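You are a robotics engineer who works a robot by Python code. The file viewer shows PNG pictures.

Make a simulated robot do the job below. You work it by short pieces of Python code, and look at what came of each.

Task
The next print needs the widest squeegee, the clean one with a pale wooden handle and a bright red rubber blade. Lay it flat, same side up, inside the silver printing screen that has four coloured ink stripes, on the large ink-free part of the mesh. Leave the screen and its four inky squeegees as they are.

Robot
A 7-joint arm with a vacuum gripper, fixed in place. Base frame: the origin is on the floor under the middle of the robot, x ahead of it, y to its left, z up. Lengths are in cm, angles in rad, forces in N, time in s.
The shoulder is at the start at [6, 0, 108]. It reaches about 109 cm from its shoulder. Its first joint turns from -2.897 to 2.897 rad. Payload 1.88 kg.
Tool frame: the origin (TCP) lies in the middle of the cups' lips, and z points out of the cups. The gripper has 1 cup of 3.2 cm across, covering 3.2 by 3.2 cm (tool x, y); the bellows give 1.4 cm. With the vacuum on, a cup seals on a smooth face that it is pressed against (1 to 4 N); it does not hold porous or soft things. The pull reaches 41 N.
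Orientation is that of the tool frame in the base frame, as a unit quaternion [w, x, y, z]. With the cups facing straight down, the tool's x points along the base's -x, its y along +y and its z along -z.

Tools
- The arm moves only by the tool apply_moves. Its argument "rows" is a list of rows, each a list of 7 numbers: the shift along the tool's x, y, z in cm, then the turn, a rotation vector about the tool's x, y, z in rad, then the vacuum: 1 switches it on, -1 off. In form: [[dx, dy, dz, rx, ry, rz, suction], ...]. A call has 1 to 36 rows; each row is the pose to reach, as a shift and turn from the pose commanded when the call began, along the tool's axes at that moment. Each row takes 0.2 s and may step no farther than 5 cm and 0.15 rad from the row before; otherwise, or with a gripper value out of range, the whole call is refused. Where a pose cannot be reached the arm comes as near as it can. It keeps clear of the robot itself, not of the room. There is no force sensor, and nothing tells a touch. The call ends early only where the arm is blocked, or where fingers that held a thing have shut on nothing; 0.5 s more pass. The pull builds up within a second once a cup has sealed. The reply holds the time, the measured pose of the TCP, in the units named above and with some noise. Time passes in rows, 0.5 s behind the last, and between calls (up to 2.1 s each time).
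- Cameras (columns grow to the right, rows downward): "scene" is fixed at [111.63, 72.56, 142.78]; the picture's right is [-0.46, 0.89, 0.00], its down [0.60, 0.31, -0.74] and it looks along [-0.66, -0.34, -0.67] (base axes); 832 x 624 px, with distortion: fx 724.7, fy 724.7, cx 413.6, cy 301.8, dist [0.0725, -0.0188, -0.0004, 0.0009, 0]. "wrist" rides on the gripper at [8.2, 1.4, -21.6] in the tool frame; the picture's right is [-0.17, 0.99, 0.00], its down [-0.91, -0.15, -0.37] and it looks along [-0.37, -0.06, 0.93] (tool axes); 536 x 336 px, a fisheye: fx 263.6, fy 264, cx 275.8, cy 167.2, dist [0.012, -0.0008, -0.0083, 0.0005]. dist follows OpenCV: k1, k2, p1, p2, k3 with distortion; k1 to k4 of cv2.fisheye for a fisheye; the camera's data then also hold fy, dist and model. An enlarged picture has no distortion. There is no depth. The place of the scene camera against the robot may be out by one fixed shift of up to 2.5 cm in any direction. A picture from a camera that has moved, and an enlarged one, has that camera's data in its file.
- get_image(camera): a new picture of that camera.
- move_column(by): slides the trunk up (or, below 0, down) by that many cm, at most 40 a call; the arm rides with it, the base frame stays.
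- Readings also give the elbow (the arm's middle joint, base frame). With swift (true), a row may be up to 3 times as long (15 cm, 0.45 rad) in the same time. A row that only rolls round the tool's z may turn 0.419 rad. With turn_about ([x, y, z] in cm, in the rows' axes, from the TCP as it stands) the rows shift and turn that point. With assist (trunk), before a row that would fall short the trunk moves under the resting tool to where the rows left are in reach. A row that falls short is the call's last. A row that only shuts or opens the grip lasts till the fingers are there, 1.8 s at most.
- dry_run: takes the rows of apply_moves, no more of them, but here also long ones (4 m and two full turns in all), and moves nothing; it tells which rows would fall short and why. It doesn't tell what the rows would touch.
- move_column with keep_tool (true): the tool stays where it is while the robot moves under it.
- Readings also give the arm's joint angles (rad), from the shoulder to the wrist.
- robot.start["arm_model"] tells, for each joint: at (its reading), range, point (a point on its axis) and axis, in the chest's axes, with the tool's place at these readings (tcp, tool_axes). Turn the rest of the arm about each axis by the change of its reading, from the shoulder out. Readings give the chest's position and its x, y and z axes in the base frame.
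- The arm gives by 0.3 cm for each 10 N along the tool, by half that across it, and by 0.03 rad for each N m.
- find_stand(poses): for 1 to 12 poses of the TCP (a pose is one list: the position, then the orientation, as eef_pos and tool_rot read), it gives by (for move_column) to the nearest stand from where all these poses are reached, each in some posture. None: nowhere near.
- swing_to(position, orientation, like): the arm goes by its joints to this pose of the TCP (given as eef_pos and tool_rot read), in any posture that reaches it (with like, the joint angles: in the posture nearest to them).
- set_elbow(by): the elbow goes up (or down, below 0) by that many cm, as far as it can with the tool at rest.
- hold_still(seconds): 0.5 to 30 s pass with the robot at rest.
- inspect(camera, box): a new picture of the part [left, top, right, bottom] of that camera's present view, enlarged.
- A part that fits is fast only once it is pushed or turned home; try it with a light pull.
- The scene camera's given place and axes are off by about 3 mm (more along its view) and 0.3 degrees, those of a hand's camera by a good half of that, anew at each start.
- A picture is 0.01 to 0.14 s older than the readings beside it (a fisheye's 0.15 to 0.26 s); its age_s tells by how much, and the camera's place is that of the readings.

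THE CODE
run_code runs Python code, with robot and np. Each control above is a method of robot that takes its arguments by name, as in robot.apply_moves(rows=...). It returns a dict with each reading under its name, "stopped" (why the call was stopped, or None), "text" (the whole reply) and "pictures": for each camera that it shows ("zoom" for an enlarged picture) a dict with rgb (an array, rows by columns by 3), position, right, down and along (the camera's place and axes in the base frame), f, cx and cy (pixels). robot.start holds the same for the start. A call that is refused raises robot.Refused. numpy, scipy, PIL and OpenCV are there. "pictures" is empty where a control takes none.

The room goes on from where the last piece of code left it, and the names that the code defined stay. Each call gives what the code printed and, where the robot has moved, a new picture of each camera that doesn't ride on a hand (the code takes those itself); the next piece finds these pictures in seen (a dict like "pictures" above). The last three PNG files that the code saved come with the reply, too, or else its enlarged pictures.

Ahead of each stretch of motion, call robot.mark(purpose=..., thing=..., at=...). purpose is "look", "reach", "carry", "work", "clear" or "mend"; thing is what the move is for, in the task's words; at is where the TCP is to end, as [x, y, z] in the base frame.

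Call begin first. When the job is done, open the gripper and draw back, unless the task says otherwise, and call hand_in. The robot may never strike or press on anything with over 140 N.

Request:
begin()

```text
The code runs in /workdir/runs/start0.
clock: 0.0
eef_pos: [52.81, 3.58, 107.26]
tool_rot: [0.001, 0.0, 1.0, 0.0]
joint angles: [-0.077, 0.093, 0.101, 1.707, -0.426, 1.473, -0.351]
elbow: [15.23, 1.05, 146.12]
trunk travel left (down, up): [-52.3, 6.7]
chest position: [0.06, 0.05, 107.84]
chest axes: [[1.0, 0.0004, -0.0004], [-0.0004, 1.0, -0.0004], [0.0004, 0.0004, 1.0]]
at 0 s; pictures: scene
```

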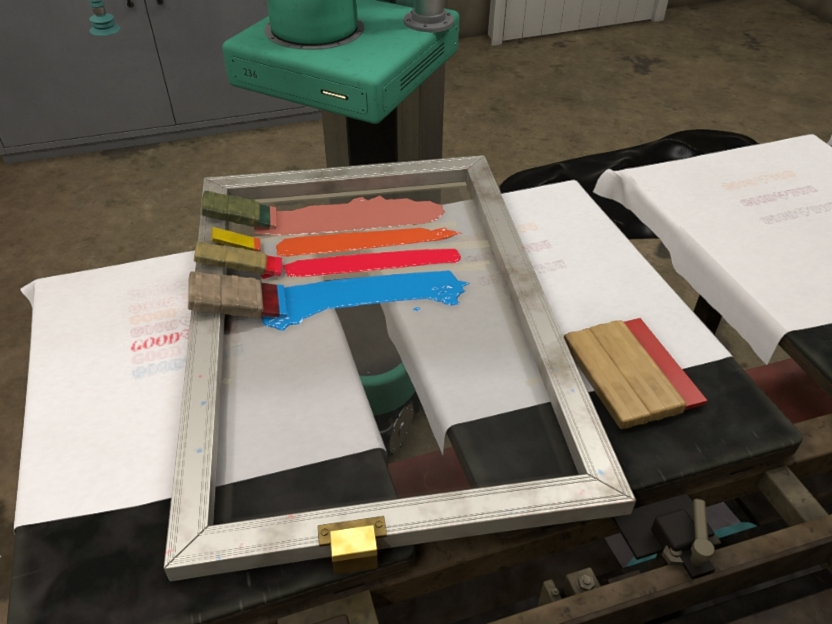

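```python
import cv2, json
from PIL import Image
print({k:v for k,v in robot.start.items() if k not in('pictures',)})
s=robot.get_image(camera='scene'); w=robot.get_image(camera='wrist')
S0=s['pictures']['scene']; W0=w['pictures']['wrist']
for p in (S0,W0): print({k:v for k,v in p.items() if k!='rgb'})
Image.fromarray(W0['rgb']).resize((1608,1008),Image.LANCZOS).save('w0.png')
z=robot.inspect(camera='scene',box=[540,290,740,440]); Z0=z['pictures']['zoom']
print({k:v for k,v in Z0.items() if k!='rgb'},Z0['rgb'].shape)
Image.fromarray(Z0['rgb']).save('z0.png')
```

```text
{'stopped': None, 'text': 'clock: 0.0\neef_pos: [52.81, 3.58, 107.26]\ntool_rot: [0.001, 0.0, 1.0, 0.0]\njoint angles: [-0.077, 0.093, 0.101, 1.707, -0.426, 1.473, -0.351]\nelbow: [15.23, 1.05, 146.12]\ntrunk travel left (down, up): [-52.3, 6.7]\nchest position: [0.06, 0.05, 107.84]\nchest axes: [[1.0, 0.0004, -0.0004], [-0.0004, 1.0, -0.0004], [0.0004, 0.0004, 1.0]]', 'clock': 0.0, 'eef_pos': [52.81, 3.58, 107.26], 'tool_rot': [0.001, 0.0, 1.0, 0.0], 'joint angles': [-0.077, 0.093, 0.101, 1.707, -0.426, 1.473, -0.351], 'elbow': [15.23, 1.05, 146.12], 'trunk travel left (down, up)': [-52.3, 6.7], 'chest position': [0.06, 0.05, 107.84], 'chest axes': [[1.0, 0.0004, -0.0004], [-0.0004, 1.0, -0.0004], [0.0004, 0.0004, 1.0]], 'arm_model': {'at': [-0.07592, 0.09268, 0.10053, 1.70606, -0.42603, 1.47393, -0.35046], 'range': [[-2.86234, 2.86234], [-1.46608, 2.05949], [-0.45379, 1.65806], [0.03491, 2.56563], [-2.86234, 2.86234], [-2.86234, 2.86234], [-3.00197, 3.00197]], 'point': [[5.97, -0.04, -17.24], [5.96, -0.05, 0.06], [7.78, 0.09, 19.8], [15.44, 0.66, 38.5], [28.26, 1.64, 38.3], [52.81, 3.51, 29.92], [52.82, 3.51, 22.92]], 'axis': [[0.0004, 0.0004, -1.0], [-0.0759, 0.9971, 0.0004], [-0.0759, 0.9971, 0.0004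], [-0.0759, 0.9971, 0.0004], [0.9439, 0.0719, -0.3223], [0.2973, 0.8136, -0.4996], [0.0004, 0.0005, -1.0]], 'slides': [False, False, False, False, False, False, False], 'tcp': [52.83, 3.52, -0.68], 'tool_axes': [[-1.0, -0.0003, -0.0004], [-0.0003, 1.0, 0.0005], [0.0004, 0.0005, -1.0]]}}
{'position': array([111.63,  72.56, 142.78]), 'right': array([-0.4558,  0.8901,  0.    ]), 'down': array([ 0.5986,  0.3066, -0.74  ]), 'along': array([-0.6587, -0.3373, -0.6726]), 'f': 724.7, 'cx': 413.6, 'cy': 301.8, 'fy': 724.7, 'dist': array([ 0.0725, -0.0188, -0.0004,  0.0009,  0.    ]), 'model': 'radial', 'age_s': 0.092}
{'position': array([ 44.8 ,   4.98, 128.78]), 'right': array([ 1.631e-01,  9.866e-01, -8.000e-04]), 'down': array([ 0.9152, -0.151 ,  0.3737]), 'along': array([ 0.3686, -0.0616, -0.9276]), 'f': 263.6, 'cx': 275.8, 'cy': 167.2, 'fy': 264.0, 'dist': array([ 0.012 , -0.0008, -0.0083,  0.0005]), 'model': 'fisheye', 'age_s': 0.241}
{'position': array([111.63,  72.56, 142.78]), 'right': array([-0.4558,  0.8901,  0.    ]), 'down': array([ 0.5986,  0.3066, -0.74  ]), 'along': array([-0.6587, -0.3373, -0.6726]), 'f': 3044.2, 'cx': -523.7, 'cy': 49.3, 'age_s': 0.092} (627, 832, 3)
at 0 s; pictures: w0.png, z0.png
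```

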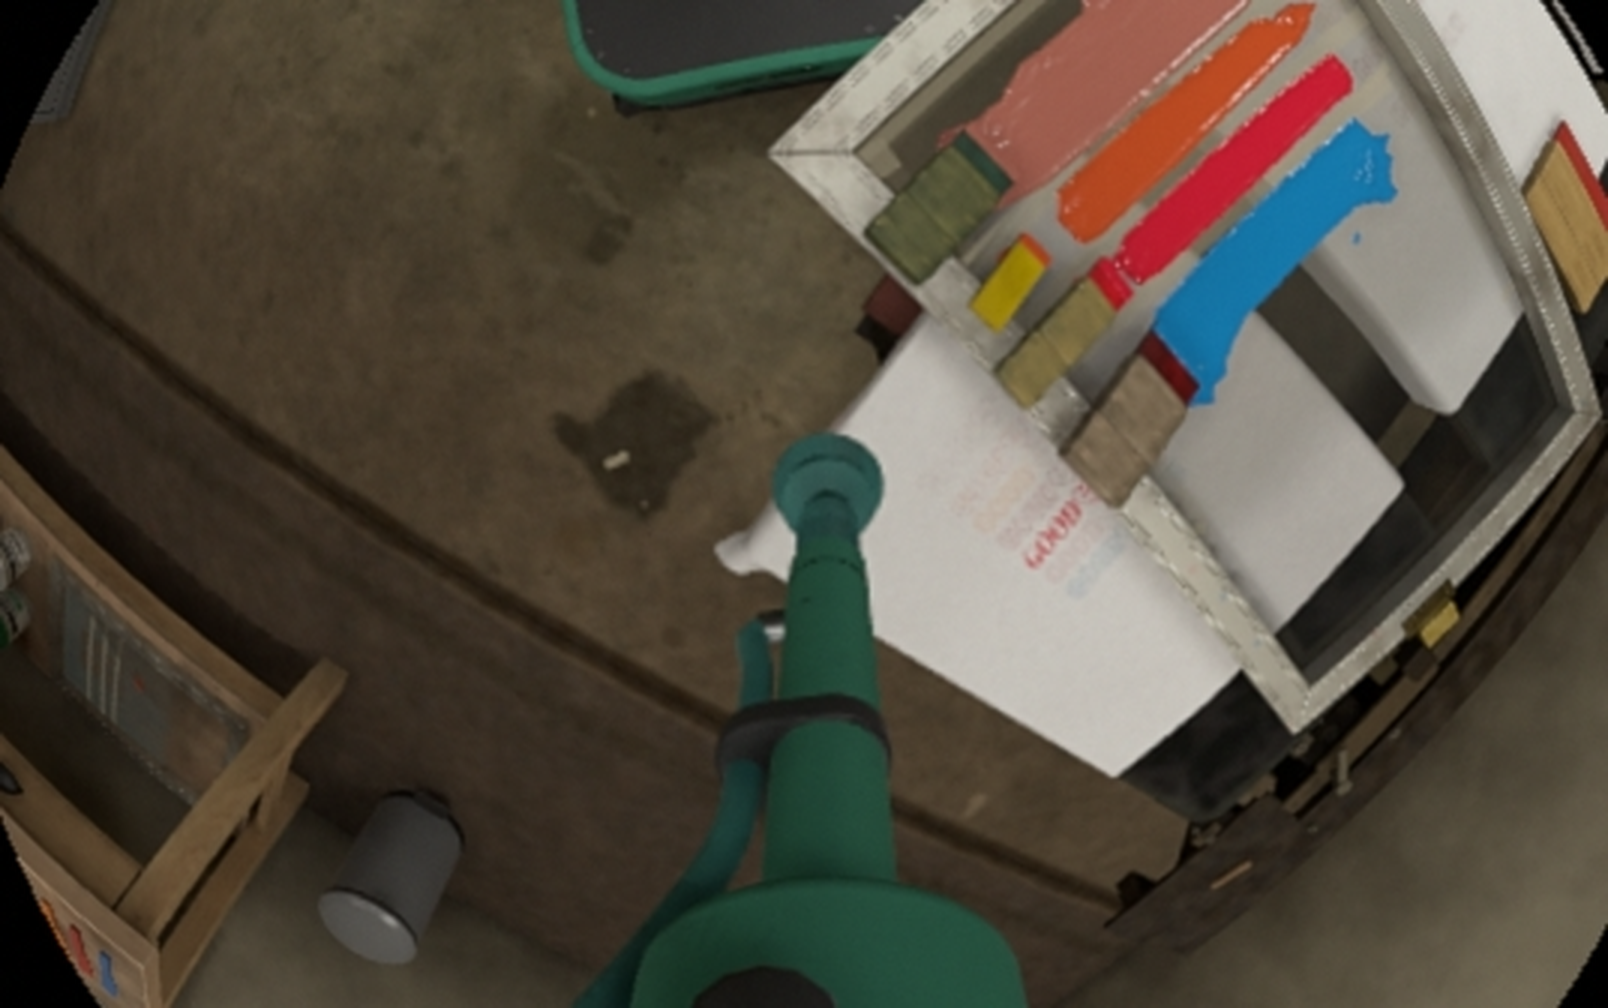

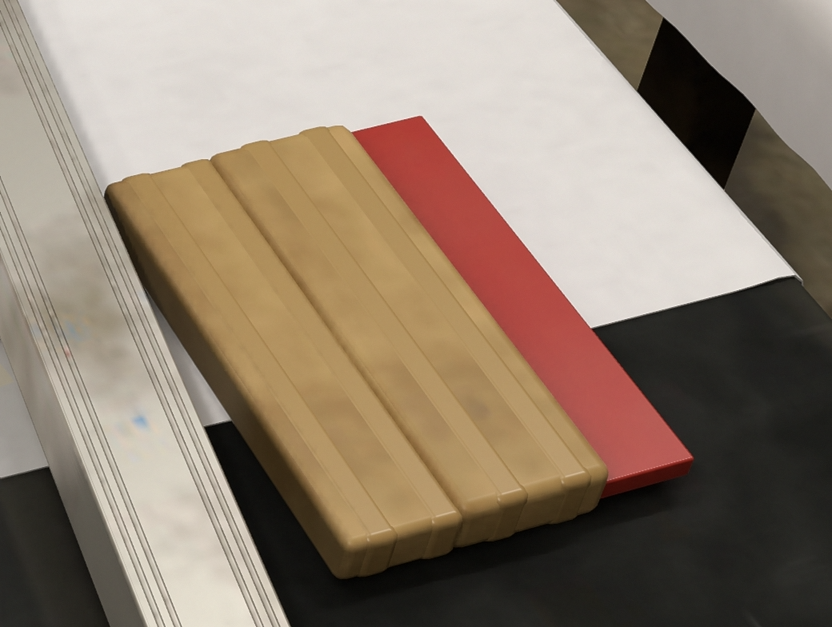

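```python
def ray(p,uv):
    uv=np.array(uv,float).reshape(1,1,2)
    K=np.array([[p['f'],0,p['cx']],[0,p.get('fy',p['f']),p['cy']],[0,0,1]])
    m=p.get('model')
    if m=='fisheye': n=cv2.fisheye.undistortPoints(uv,K,np.array(p['dist'],float))[0,0]
    elif m=='radial': n=cv2.undistortPoints(uv,K,np.array(p['dist'],float))[0,0]
    else: n=np.array([(uv[0,0,0]-p['cx'])/p['f'],(uv[0,0,1]-p['cy'])/p['f']])
    d=n[0]*np.array(p['right'])+n[1]*np.array(p['down'])+np.array(p['along'])
    return np.array(p['position'],float),d/np.linalg.norm(d)
def onz(p,uv,z):
    o,d=ray(p,uv); return o+d*(z-o[2])/d[2]
def tri(*rs):
    A=np.zeros((3,3));b=np.zeros(3)
    for o,d in rs:
        M=np.eye(3)-np.outer(d,d);A+=M;b+=M@o
    x=np.linalg.solve(A,b)
    return x,[round(float(np.linalg.norm(np.cross(x-o,d))),2) for o,d in rs]
def proj(p,X):
    X=np.array(X,float).reshape(-1,3)-p['position']
    c=np.stack([X@p['right'],X@p['down'],X@p['along']],1)
    K=np.array([[p['f'],0,p['cx']],[0,p.get('fy',p['f']),p['cy']],[0,0,1]])
    m=p.get('model')
    if m=='fisheye': return cv2.fisheye.projectPoints(c[:,None],np.zeros(3),np.zeros(3),K,np.array(p['dist'],float))[0][:,0]
    return cv2.projectPoints(c,np.zeros(3),np.zeros(3),K,np.array(p['dist'],float) if m=='radial' else None)[0][:,0]
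np.set_printoptions(precision=2,suppress=True)
def w3(u,v): return ((u+.5)/3-.5,(v+.5)/3-.5)
for n,a,b in [('frame nearleft outer',(204,177),(770,153)),('inner',(227,189),(853,152)),('far left',(165,568),(1299,730)),('far right',(635,499),(1601,415)),('sq a',(565,336),(1524,190)),('sq b',(623,421),(1584,308)),('blade',(640,318),(1563,122)),('shirt corner',(15,527),(1116,775)),('bluedot',(416,309),(1357,238)),('shirt',(385,449),(1402,487))]:
    print(n,*tri(ray(S0,a),ray(W0,w3(*b))))
def zoom(cam,box,name):
    Z=robot.inspect(camera=cam,box=box)['pictures']['zoom']; Image.fromarray(Z['rgb']).save(name); return Z
Z1=zoom('scene',[595,360,715,450],'z1.png')
Z2=zoom('scene',[140,240,660,624],'z2.png')
Z3=zoom('wrist',[456,30,536,120],'z3.png')
```

```text
frame nearleft outer [41.93  1.82 82.65] [0.45, 0.45]
inner [42.62  6.49 82.36] [0.4, 0.4]
far left [92.27 38.62 81.17] [0.75, 0.75]
far right [66.74 73.51 81.1 ] [0.05, 0.05]
sq a [46.93 60.46 80.01] [0.28, 0.28]
sq b [56.86 70.05 80.04] [0.07, 0.07]
blade [40.45 67.49 80.12] [0.27, 0.27]
shirt corner [94.72 21.84 78.87] [0.76, 0.76]
bluedot [50.64 41.81 79.55] [0.14, 0.14]
shirt [71.07 48.36 78.6 ] [0.03, 0.03]
at 0 s; pictures: z1.png, z2.png, z3.png
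```

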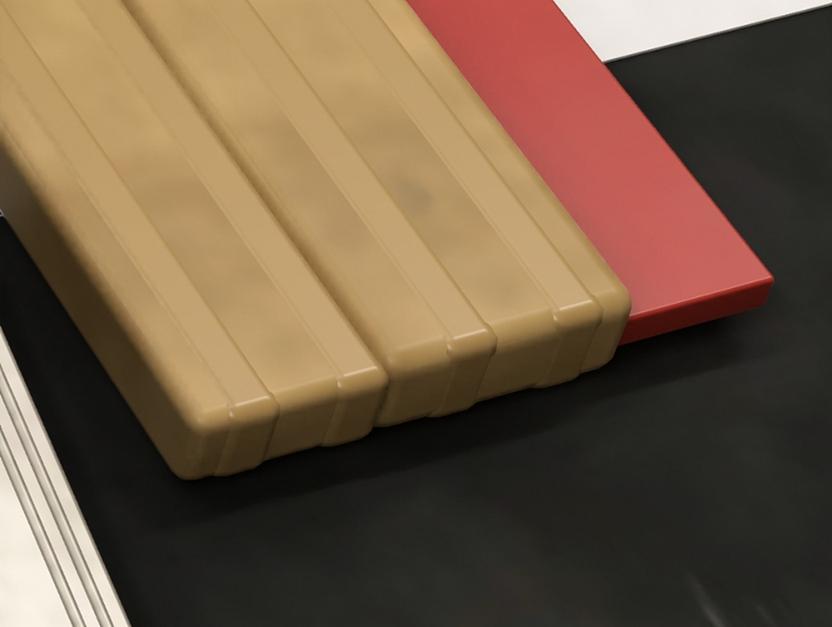

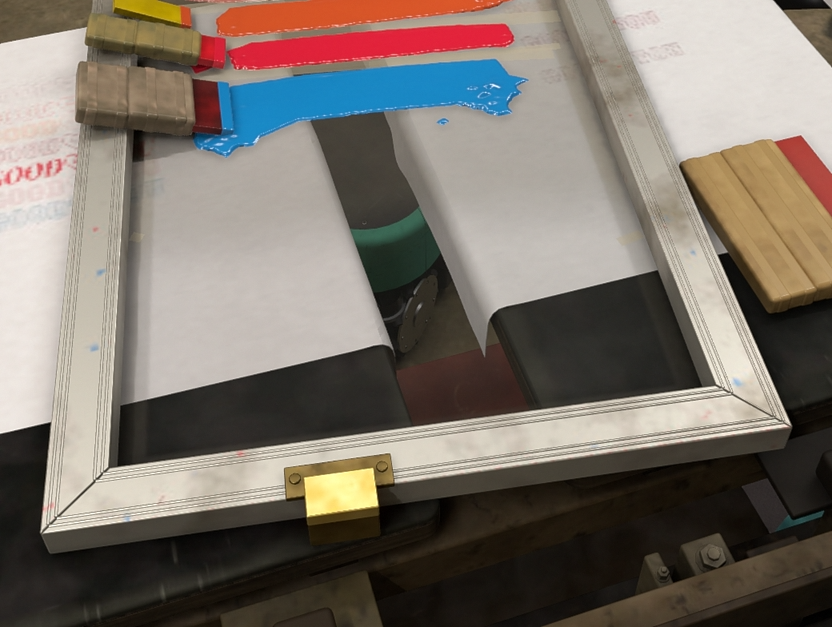

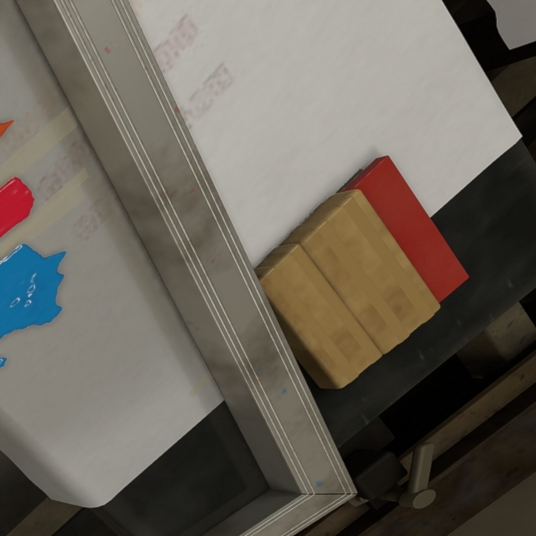

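```python
print({k:v for k,v in Z3.items() if k!='rgb'})
Z4=zoom('scene',[60,0,160,75],'z4.png')
print(proj(Z4,[robot.start['eef_pos']]))
Z5=zoom('wrist',[330,0,536,250],'z5.png')
Z6=zoom('wrist',[240,10,400,180],'z6.png')
for Z in (Z5,Z6): print({k:v for k,v in Z.items() if k!='rgb'},Z['rgb'].shape)
```

```text
{'position': array([ 44.8 ,   4.98, 128.78]), 'right': array([ 0.16,  0.99, -0.  ]), 'down': array([ 0.92, -0.15,  0.37]), 'along': array([ 0.37, -0.06, -0.93]), 'f': 539.7, 'cx': -443.0, 'cy': 583.3, 'age_s': 0.241}
[[467.13 358.86]]
{'position': array([ 44.8 ,   4.98, 128.78]), 'right': array([ 0.16,  0.99, -0.  ]), 'down': array([ 0.92, -0.15,  0.37]), 'along': array([ 0.37, -0.06, -0.93]), 'f': 202.0, 'cx': 102.5, 'cy': 433.2, 'age_s': 0.241} (536, 536, 3)
{'position': array([ 44.8 ,   4.98, 128.78]), 'right': array([ 0.16,  0.99, -0.  ]), 'down': array([ 0.92, -0.15,  0.37]), 'along': array([ 0.37, -0.06, -0.93]), 'f': 677.7, 'cx': 122.3, 'cy': 500.5, 'age_s': 0.241} (536, 536, 3)
at 0 s; pictures: z4.png, z5.png, z6.png
```

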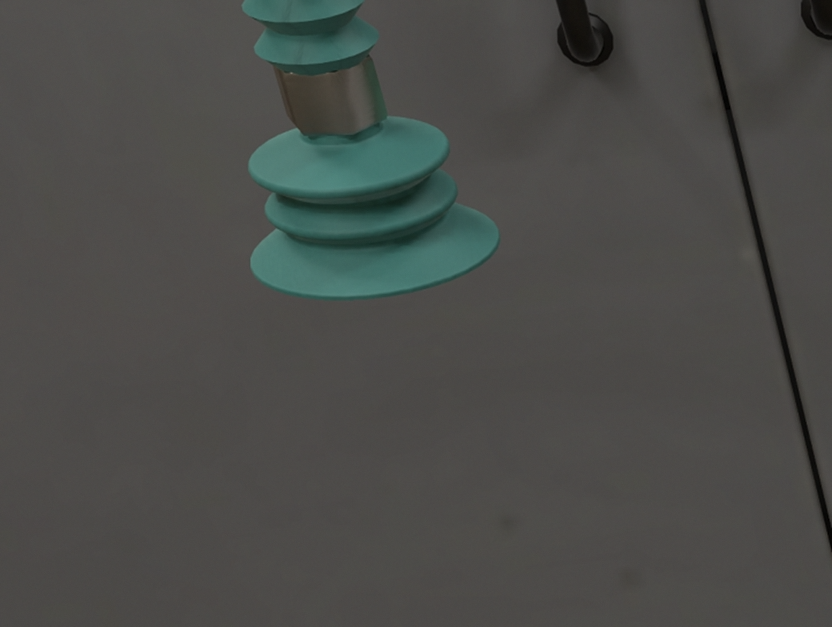

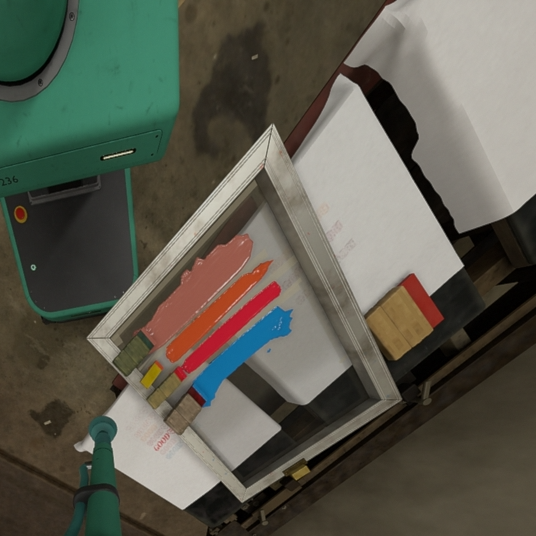

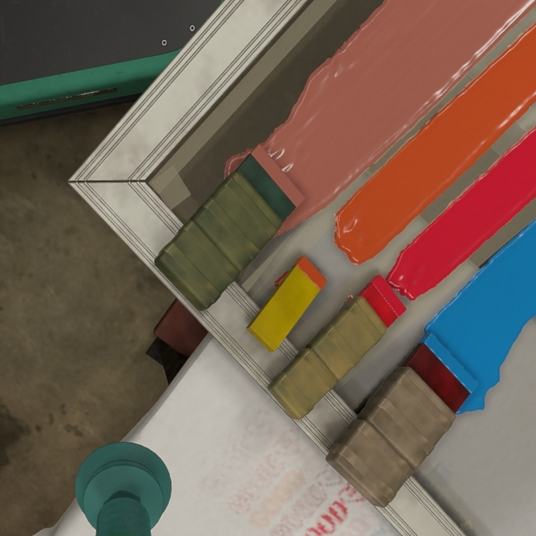

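```python
o,d=ray(Z4,(375,249)); P=np.array(robot.start['eef_pos']); r=(P-o)-d*((P-o)@d); print(r,np.linalg.norm(r),d, Z4['f'])
def zoom2(cam,box,name=None,k=2):
    Z=robot.inspect(camera=cam,box=box)['pictures']['zoom']
    if name:
        im=Image.fromarray(Z['rgb']); im.resize((im.width*k,im.height*k),Image.BICUBIC).save(name)
    return Z
A1=zoom2('wrist',[500,40,536,105],'a1.png')
A2=zoom2('wrist',[495,110,536,155],'a2.png')
A3=zoom2('wrist',[410,190,495,255],'a3.png')
A4=zoom2('wrist',[420,30,480,90]); A5=zoom2('wrist',[370,100,430,160]); A6=zoom2('wrist',[245,25,305,85])
for Z in (A1,A2,A3): print(Z['f'],Z['cx'],Z['cy'],Z['rgb'].shape)
```

```text
[-0.25  0.93 -1.47] 1.758230926468188 [-0.6  -0.72 -0.35] 6138.7
895.4 -1040.0 796.3 (536, 536, 3)
1171.8 -1275.7 502.1 (536, 536, 3)
906.6 -505.9 16.8 (536, 536, 3)
at 0 s; pictures: a1.png, a2.png, a3.png
```

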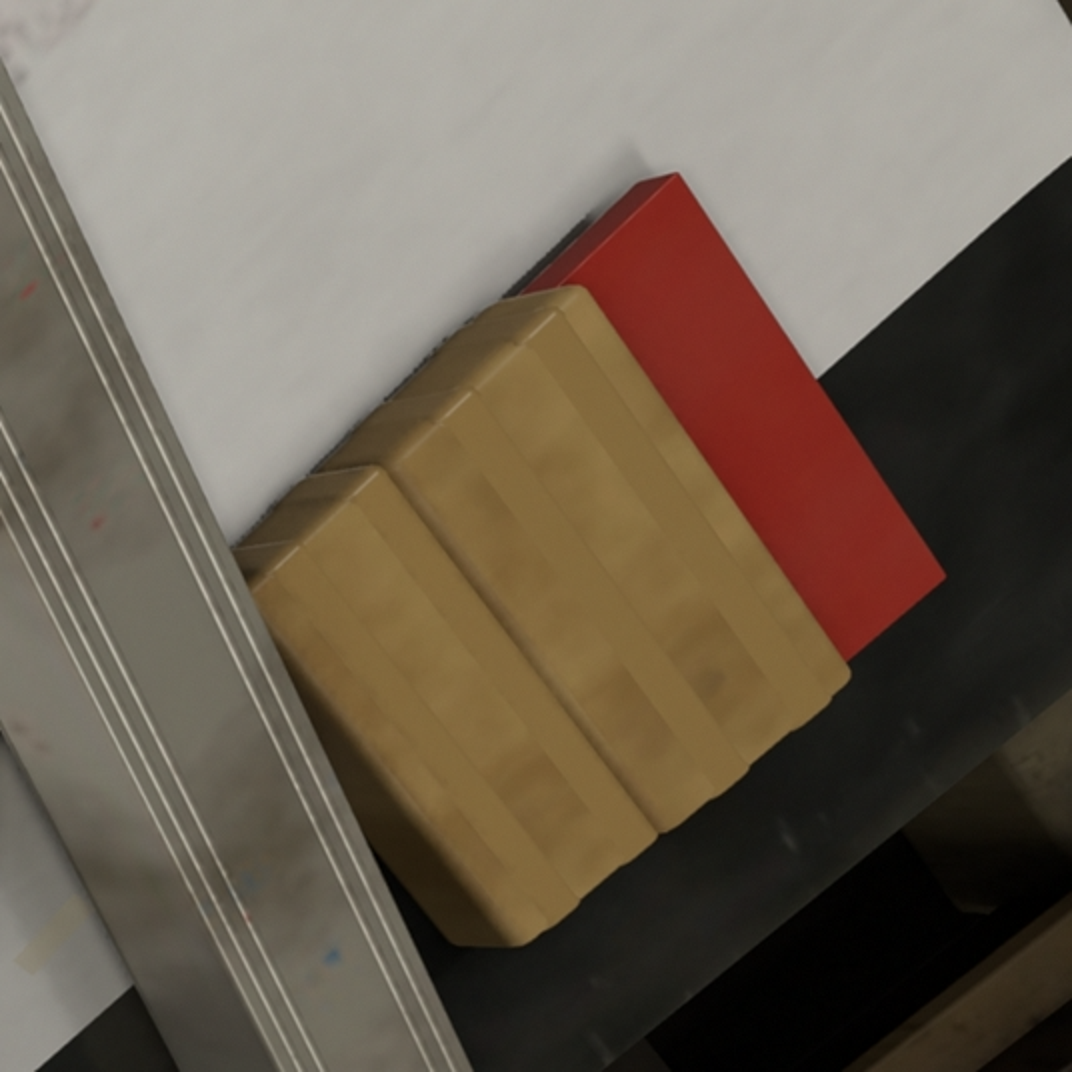

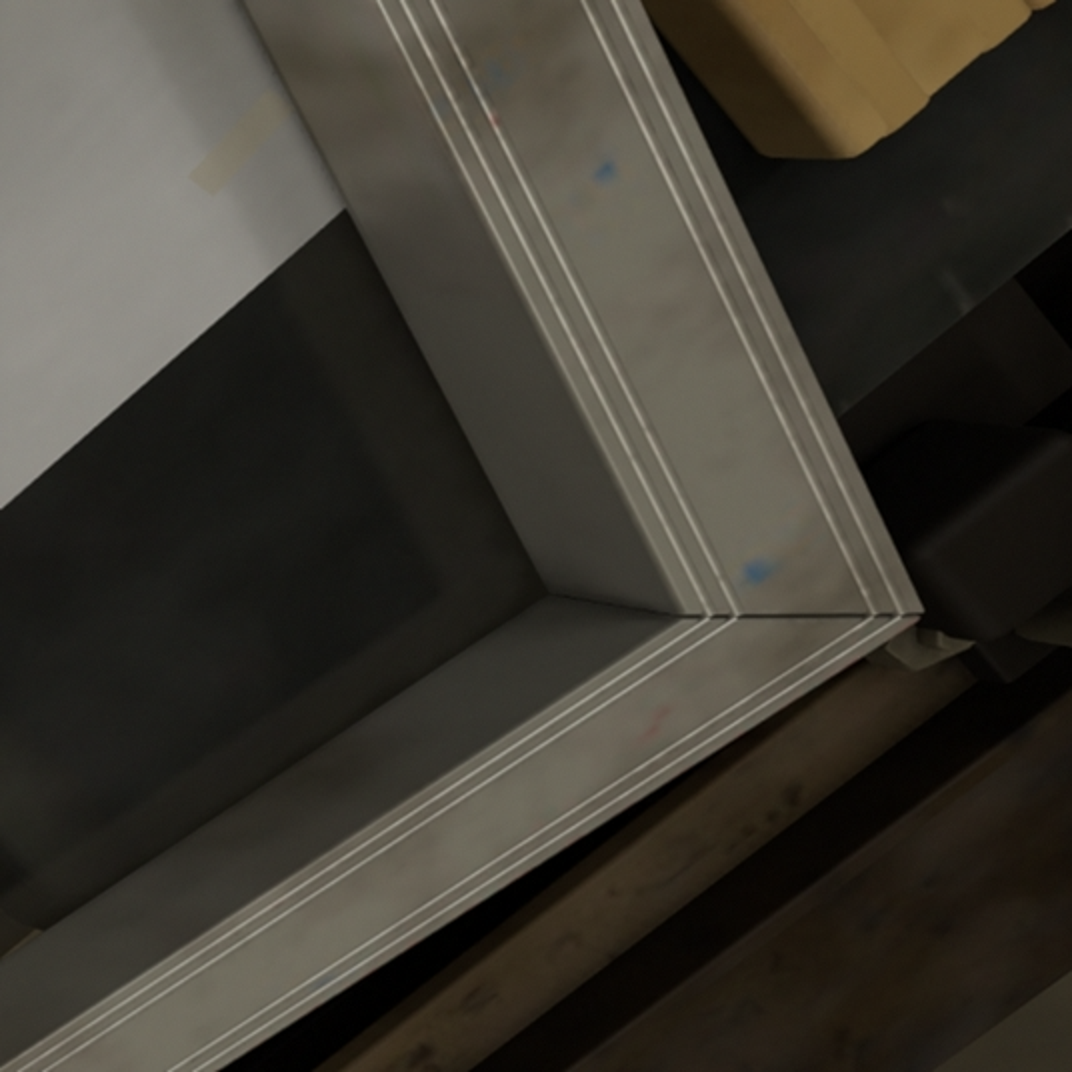

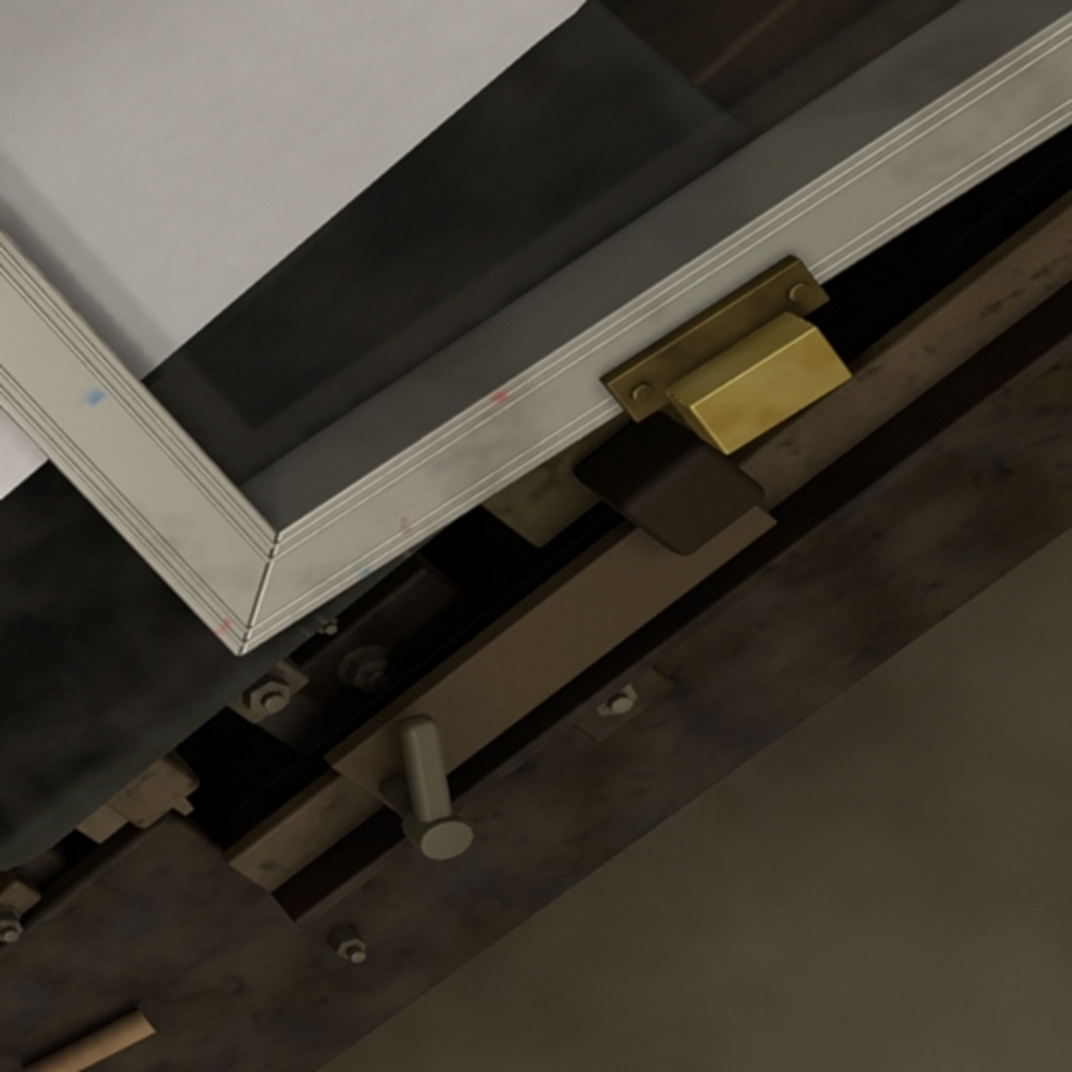

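```python
B1=zoom('scene',[530,420,670,525],'b1.png')
B2=zoom('scene',[150,440,350,590],'b2.png')
B3=zoom('scene',[180,140,500,340],'b3.png')
```

```text
at 0 s; pictures: b1.png, b2.png, b3.png
```

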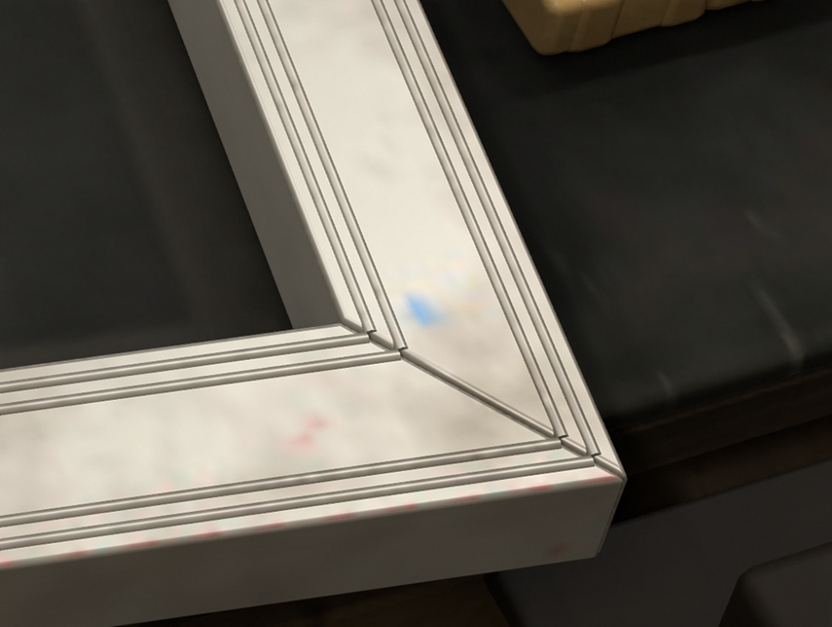

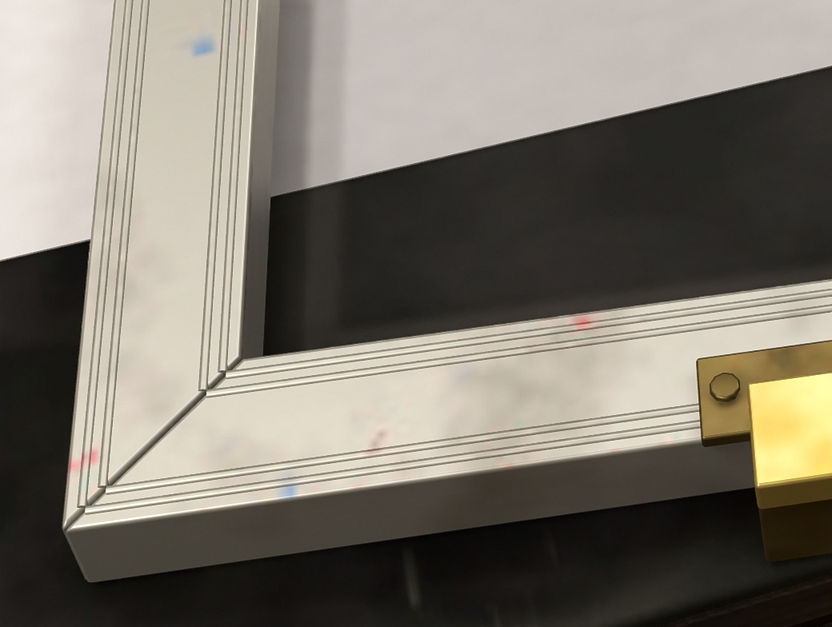

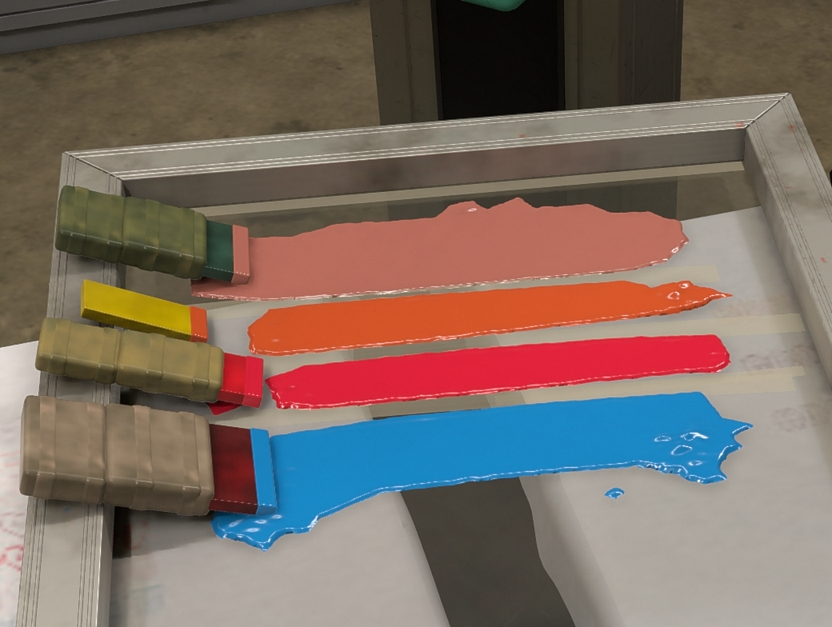

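```python
from scipy.optimize import least_squares
from scipy.spatial.transform import Rotation as R
def h(u,v): return ((u+.5)/2-.5,(v+.5)/2-.5)
C={
'FRo':[(B1,(626,477)),(A2,h(922,614))],
'FRi':[(B1,(341,321)),(A2,h(682,615))],
'FRblue':[(B1,(421,310)),(A2,h(757,571))],
'blue2':[(Z0,(141,420)),(A2,h(605,171))],
'FLo':[(B2,(64,529)),(A3,h(241,655))],
'FLi':[(B2,(242,358)),(A3,h(277,531))],
'FLblue':[(B2,(203,46)),(A3,h(94,397))],
'Fred':[(B2,(583,322)),(A3,h(500,397))],
'NLo':[(B3,(63,152)),(Z6,(68,181))],
'NLi':[(B3,(122,179)),(Z6,(148,181))],
'NRo':[(B3,(790,93)),(Z5,(273,124))],
'blade1':[(Z0,(421,116)),(A1,h(678,173))],
'blade2':[(Z0,(693,459)),(A1,h(946,576))],
'groove2':[(Z0,(461,512)),(A1,h(659,833))],
'groove1':[(Z0,(211,160)),(A1,h(381,467))],
'knot':[(Z0,(476,408)),(A1,h(711,682))],
'dot':[(B3,(614,493)),(W0,w3(1357,238))],
'bluetip':[(B3,(752,425)),(Z3,(66,251))],
'shirtR':[(Z0,(796,276)),(Z3,(522,138))],
}
def isscene(p): return abs(p['position'][0]-111.63)<.01
def adj(p,x):
    q=dict(p)
    if isscene(p): dp,dr=x[0:3],x[3:6]
    else:
        M=np.array([p['right'],p['down'],p['along']]).T; dp,dr=M@x[6:9],M@x[9:12]
    q['position']=p['position']+dp; Rm=R.from_rotvec(dr).as_matrix()
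    for k in('right','down','along'): q[k]=Rm@p[k]
    return q
known=[(Z4,(375,249),np.array([52.82,3.55,107.22]))]
frame=['FRo','FRi','FRblue','blue2','FLo','FLi','FLblue','Fred','NLo','NLi','NRo']
def solve(x): return {n:tri(*[ray(adj(p,x),uv) for p,uv in obs])[0] for n,obs in C.items()}
def res(x):
    r=[];X=solve(x)
    for n,obs in C.items():
        for p,uv in obs:
            o,d=ray(adj(p,x),uv); r+=list(np.cross(X[n]-o,d)/0.06)
    for p,uv,P in known:
        o,d=ray(adj(p,x),uv); r+=list(np.cross(P-o,d)/0.07)
    zs=np.array([X[n][2] for n in frame]); r+=list((zs-zs.mean())/0.25)
    r+=list(x[:3]/1.5)+list(x[3:6]/0.005)+list(x[6:9]/0.2)+list(x[9:12]/0.003)
    return np.array(r)
sol=least_squares(res,np.zeros(12),x_scale=[1]*3+[.005]*3+[.2]*3+[.003]*3,loss='soft_l1',diff_step=None); xs=sol.x
print(xs[:3],xs[3:6]*57.3,xs[6:9],xs[9:]*57.3,sol.cost)
for n,obs in C.items(): print(n,*tri(*[ray(adj(p,xs),uv) for p,uv in obs]))
```

```text
[-0.43  0.43 -1.22] [ 0.23 -0.13 -0.08] [-0.03  0.05 -0.01] [ 0.01 -0.01 -0.02] 2.680682103128029
FRo [67.08 74.36 80.54] [0.01, 0.01]
FRi [66.3  69.42 80.55] [0.0, 0.0]
FRblue [65.54 70.53 80.62] [0.0, 0.0]
blue2 [56.72 64.89 80.61] [0.02, 0.02]
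FLo [92.69 39.14 80.6 ] [0.02, 0.02]
FLi [87.76 39.88 80.55] [0.01, 0.01]
FLblue [81.56 33.72 80.63] [0.02, 0.02]
Fred [83.61 46.15 80.64] [0.01, 0.01]
NLo [41.49  1.9  80.55] [0.01, 0.01]
NLi [42.37  6.96 80.75] [0.03, 0.03]
NRo [16.02 37.17 80.58] [0.03, 0.03]
blade1 [40.55 68.46 79.44] [0.01, 0.01]
blade2 [50.2  78.14 79.36] [0.02, 0.02]
groove2 [55.16 73.1  79.75] [0.01, 0.01]
groove1 [45.52 63.51 79.73] [0.02, 0.02]
knot [51.67 72.61 80.  ] [0.02, 0.02]
dot [50.72 42.75 78.39] [0.02, 0.02]
bluetip [43.04 46.72 78.44] [0.02, 0.02]
shirtR [40.92 79.54 78.27] [0.01, 0.01]
at 0 s; pictures: none, as the robot has not moved
```

```python
X=solve(xs)
def ortho(p,O,ex,ey,ur,vr,z,k):
    us=np.arange(ur[0],ur[1],1/k);vs=np.arange(vr[0],vr[1],1/k)
    U,V=np.meshgrid(us,vs)
    P=np.array([O[0],O[1],z])+U[...,None]*ex+V[...,None]*ey
    uv=proj(p,P.reshape(-1,3)).reshape(*U.shape,2).astype(np.float32)
    im=cv2.remap(p['rgb'],uv[...,0],uv[...,1],cv2.INTER_CUBIC).copy()
    st=1 if k>25 else 5
    for u in range(int(np.ceil(ur[0])),int(ur[1])+1):
        if u%st==0:
            x=int((u-ur[0])*k); cv2.line(im,(x,0),(x,12),(0,255,0),1); cv2.putText(im,str(u),(x+2,24),0,.4,(0,200,0))
    for v in range(int(np.ceil(vr[0])),int(vr[1])+1):
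        if v%st==0:
            y=int((v-vr[0])*k); cv2.line(im,(0,y),(12,y),(0,255,0),1); cv2.putText(im,str(v),(14,y+4),0,.4,(0,200,0))
    return im
eL=X['blade2']-X['blade1']; eL[2]=0; L=np.linalg.norm(eL); eL/=L
eW=np.array([-eL[1],eL[0],0]) # toward blade
G=(X['groove1']+X['groove2'])/2
print(L,np.degrees(np.arctan2(eL[1],eL[0])),G)
Image.fromarray(np.hstack([ortho(adj(p,xs),G,eW,eL,(-7,9),(-9,9),80.0,50) for p in (Z0,A1)])).save('o1.png')
fx=X['FRo']-X['FLo']; fx[2]=0; print(np.linalg.norm(fx)); fx/=np.linalg.norm(fx); fy=np.array([fx[1],-fx[0],0])
FC=(X['FRo']+X['FLo']+X['NLo']+X['NRo'])/4; print(FC,fx,fy,np.degrees(np.arctan2(fy[1],fy[0])))
Image.fromarray(np.hstack([ortho(adj(p,xs),FC,fx,fy,(-26,40),(-35,35),78.3,12) for p in (S0,W0)])).save('o2.png')
# heights from vertical edges
def zat(p,uv,xy):
    o,d=ray(adj(p,xs),uv); t=((np.array(xy[:2])-o[:2])@d[:2])/(d[:2]@d[:2]); return o+t*d
print('frame bottom',zat(B1,(598,556),X['FRo']),zat(B2,(88,582),X['FLo']),zat(A2,h(548,594),X['FRi']))
print('blade bottom',zat(Z0,(688,475),X['blade2']),zat(A1,h(641,183),X['blade1']))
# end face profile
def onplane(p,uv,P,n):
    o,d=ray(adj(p,xs),uv); return o+d*((P-o)@n)/(d@n)
k=80
us=np.arange(-5,8.5,1/k);zs=np.arange(81.5,76.5,-1/k);U,Zg=np.meshgrid(us,zs)
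E=G+eL*((X['blade2']-G)@eL);E[2]=0
P=E+U[...,None]*eW+Zg[...,None]*np.array([0,0,1.])
uv=proj(adj(Z1,xs),P.reshape(-1,3)).reshape(*U.shape,2).astype(np.float32)
im=cv2.remap(Z1['rgb'],uv[...,0],uv[...,1],cv2.INTER_CUBIC); im=np.clip(255*(im/255.)**.6,0,255).astype(np.uint8)
for z in range(77,82): cv2.line(im,(0,int((81.5-z)*k)),(40,int((81.5-z)*k)),(0,255,0)); cv2.putText(im,str(z),(42,int((81.5-z)*k)),0,.4,(0,255,0))
for u in range(-4,9): cv2.line(im,(int((u+5)*k),380),(int((u+5)*k),400),(0,255,0)); cv2.putText(im,str(u),(int((u+5)*k),375),0,.4,(0,255,0))
Image.fromarray(im).save('o3.png')
```

```text
13.674628834023213 45.06943981181077 [50.34 68.31 79.74]
43.53930273873198
[54.32 38.14 80.57] [-0.59  0.81  0.  ] [0.81 0.59 0.  ] 36.024070580057014
frame bottom [67.09 74.38 78.24] [92.71 39.13 78.28] [66.34 69.4  78.3 ]
blade bottom [50.21 78.17 78.71] [40.55 68.46 78.86]
at 0 s; pictures: o1.png, o2.png, o3.png
```

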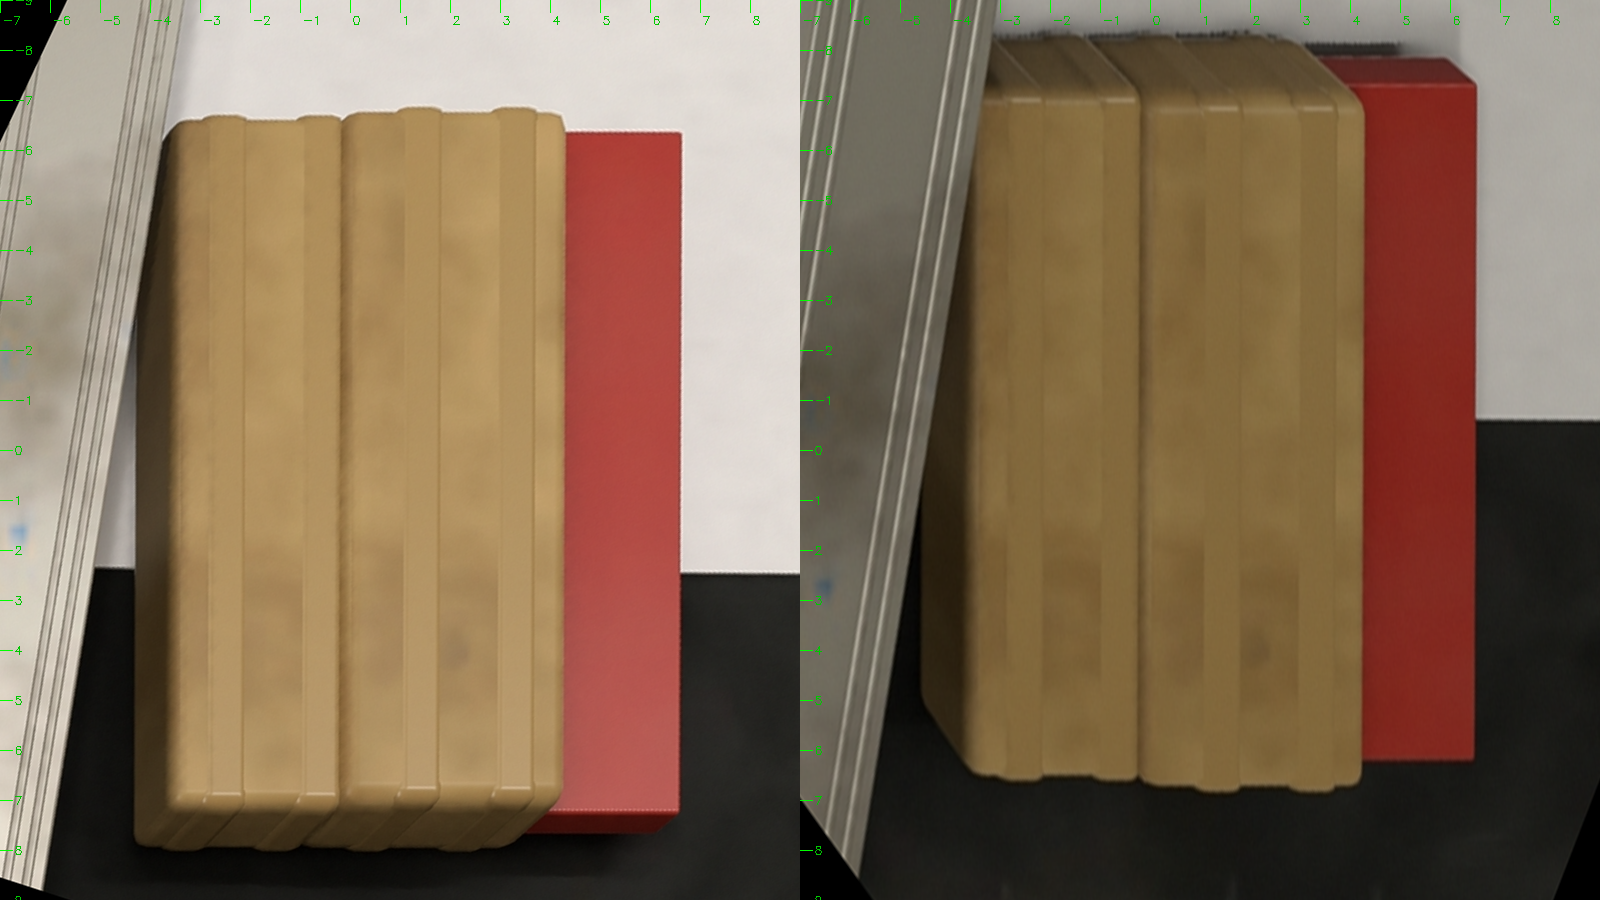

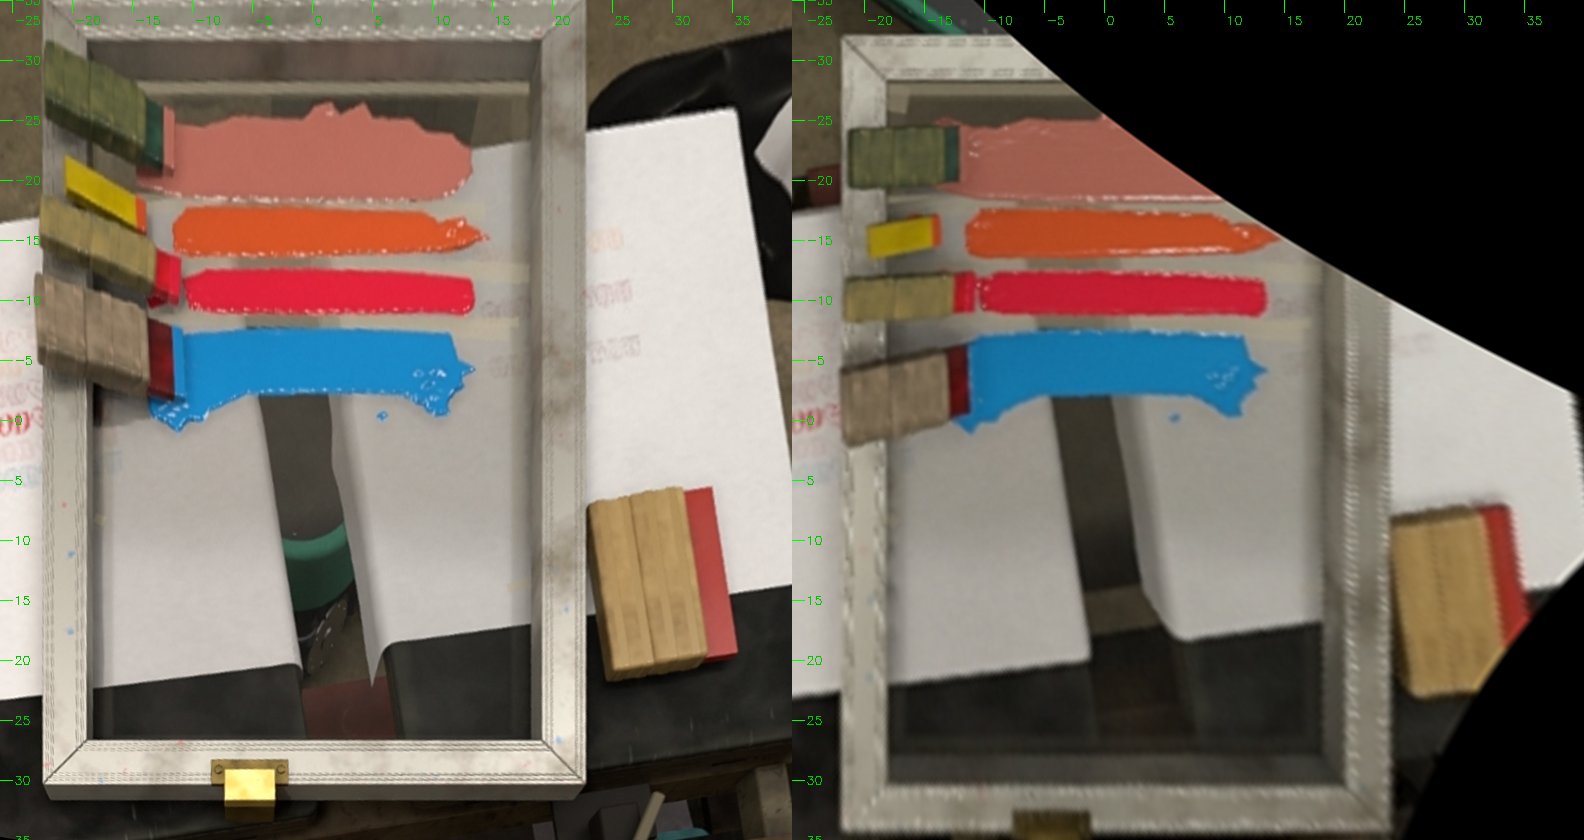

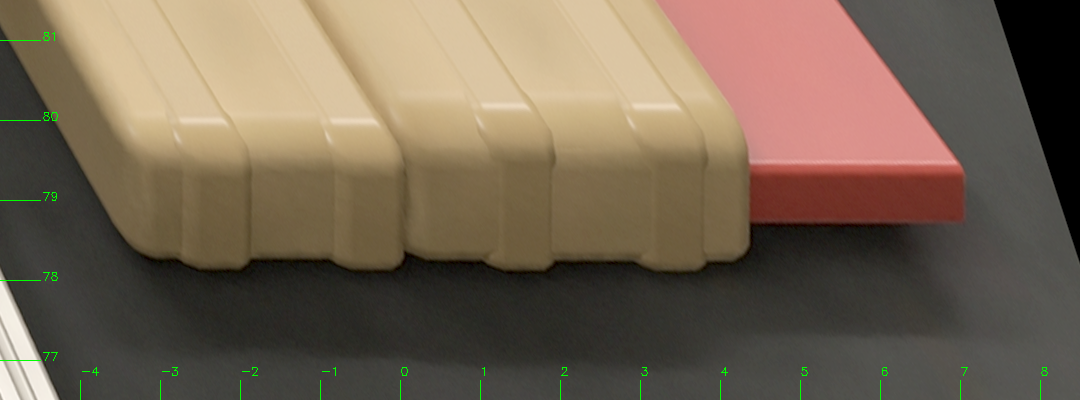

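```python
def Rq(q): return R.from_quat([q[1],q[2],q[3],q[0]])
def qR(r): q=r.as_quat(); return [q[3],q[0],q[1],q[2]]
Rdown=R.from_matrix(np.diag([-1.,1,-1]))
def Ryaw(a): return R.from_euler('z',a,degrees=True)*Rdown
cmdP=np.array([52.82,3.56,107.22]); cmdR=Rdown
def mkrows(Ps,Rs,vac):
    if np.isscalar(vac): vac=[vac]*len(Ps)
    return [[float(a) for a in list(cmdR.inv().apply(np.array(p)-cmdP))+list((cmdR.inv()*r).as_rotvec())]+[v] for p,r,v in zip(Ps,Rs,vac)]
def go(Ps,Rs,vac):
    global cmdP,cmdR
    r=robot.apply_moves(rows=mkrows(Ps,Rs,vac)); cmdP=np.array(Ps[-1],float);cmdR=Rs[-1]
    print(r['text'],r['stopped']); return r
def bez(ctrl,n):
    from math import comb
    ctrl=np.array(ctrl,float);m=len(ctrl)-1;t=np.linspace(0,1,800)[:,None]
    B=sum(comb(m,i)*t**i*(1-t)**(m-i)*ctrl[i] for i in range(m+1))
    s=np.r_[0,np.cumsum(np.linalg.norm(np.diff(B,axis=0),axis=1))]
    tt=(np.arange(n)+.5)/n; v=np.minimum(1,np.minimum(tt,1-tt)/.2); f=np.cumsum(v)/v.sum()
    return np.stack([np.interp(f*s[-1],s,B[:,i]) for i in range(3)],1),f
grasp=G+2.07*eW; grasp[2]=80.1
hover=grasp+[0,0,7]
Ps,f=bez([cmdP,[grasp[0],grasp[1]-6,101],hover],21)
Rs=[Ryaw(45*a) for a in f]
print(grasp,np.linalg.norm(np.diff(np.vstack([cmdP,Ps]),axis=0),axis=1))
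print(robot.dry_run(rows=mkrows(list(Ps)+[grasp-[0,0,1],grasp+[0,0,8],FC+14.5*fy+[0,0,8],FC+14.5*fy-[0,0,1.5]],Rs+[Ryaw(45)]*2+[Ryaw(36)]*2,-1))['text'])
```

```text
[48.88 69.77 80.1 ] [0.5  1.51 2.52 3.52 4.23 4.23 4.23 4.23 4.23 4.23 4.23 4.23 4.23 4.23
 4.23 4.23 4.23 3.52 2.51 1.51 0.5 ]
would fall short: row 17, 18, 19, 20, 21, 22, 23, 24 (row 17: the arm is stretched; short by 1.0 cm and 0.017 rad; another posture of the arm reaches the last pose; with assist the robot looks for a place from which the rows are in reach)
at 0 s; pictures: scene
```

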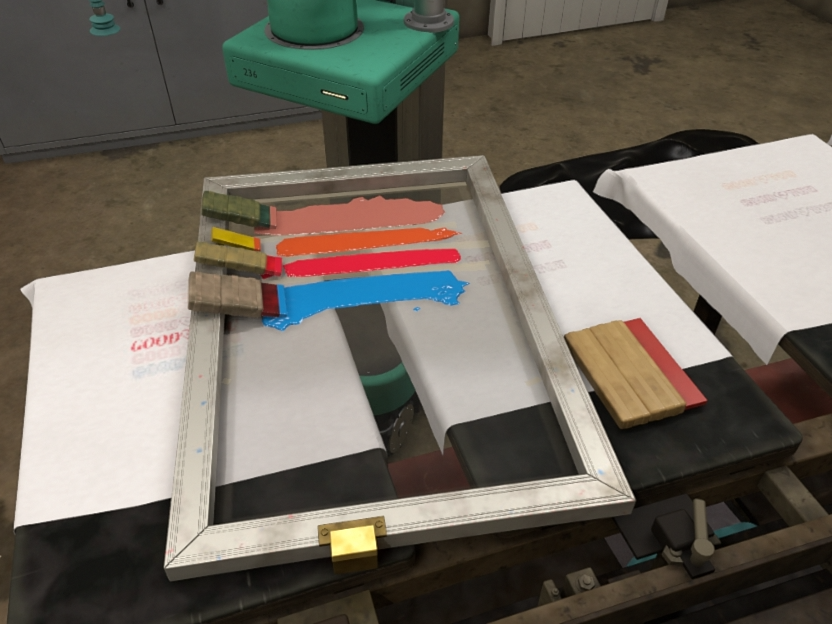

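```python
am=robot.start['arm_model']; pts=np.array(am['point']); print([np.linalg.norm(pts[b]-pts[a]) for a,b in((1,2),(2,3),(3,5))], np.linalg.norm(pts[5]-am['tcp']))
sh=np.array([6.02,0.0,107.9])
def Rlean(P,yaw,deg):
    rad=np.array(P)-sh; rad[2]=0; rad/=np.linalg.norm(rad)
    return R.from_rotvec(np.cross([0,0,-1],rad)*np.radians(deg))*Ryaw(yaw)
for off in (0,1,2,3,3.5,4,4.5):
    out=[]
    for lean in (0,2,3,4,5,6,7,8,10):
        P=grasp-off*eL-[0,0,.5]; Rr=Rlean(P,45,lean)
        wr=P-30.6*Rr.apply([0,0,1])
        r=robot.find_stand(poses=[[float(a) for a in list(P)+qR(Rr)]])
        out.append((lean,round(float(np.linalg.norm(wr-sh)),1),r.get('by',r['text'][:30])))
    print(off,out)
print(r)
```

```text
[np.float64(19.824217512931), np.float64(20.21609507298578), np.float64(38.44809228037199)] 30.600008169933552
0 [(0, 81.9, None), (2, 80.8, None), (3, 80.3, None), (4, 79.8, None), (5, 79.2, None), (6, 78.7, None), (7, 78.2, None), (8, 77.6, None), (10, 76.6, None)]
1 [(0, 80.9, None), (2, 79.9, None), (3, 79.3, None), (4, 78.8, None), (5, 78.3, None), (6, 77.7, None), (7, 77.2, None), (8, 76.7, None), (10, 75.6, None)]
2 [(0, 80.0, None), (2, 78.9, None), (3, 78.4, None), (4, 77.8, None), (5, 77.3, None), (6, 76.8, None), (7, 76.2, None), (8, 75.7, None), (10, 74.6, None)]
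3 [(0, 79.0, None), (2, 77.9, None), (3, 77.4, None), (4, 76.9, None), (5, 76.3, None), (6, 75.8, None), (7, 75.3, None), (8, 74.7, None), (10, 73.7, 0.0)]
3.5 [(0, 78.5, None), (2, 77.4, None), (3, 76.9, None), (4, 76.4, None), (5, 75.8, None), (6, 75.3, None), (7, 74.8, None), (8, 74.2, 0.0), (10, 73.2, 0.0)]
4 [(0, 78.0, None), (2, 77.0, None), (3, 76.4, None), (4, 75.9, None), (5, 75.4, None), (6, 74.8, None), (7, 74.3, 0.0), (8, 73.8, 0.0), (10, 72.7, 0.0)]
4.5 [(0, 77.5, None), (2, 76.5, None), (3, 75.9, None), (4, 75.4, None), (5, 74.9, None), (6, 74.3, 0.0), (7, 73.8, 0.0), (8, 73.3, 0.0), (10, 72.2, 0.0)]
{'stopped': None, 'text': 'by: 0.0', 'by': 0.0, 'pictures': {}}
at 0 s; pictures: scene
```

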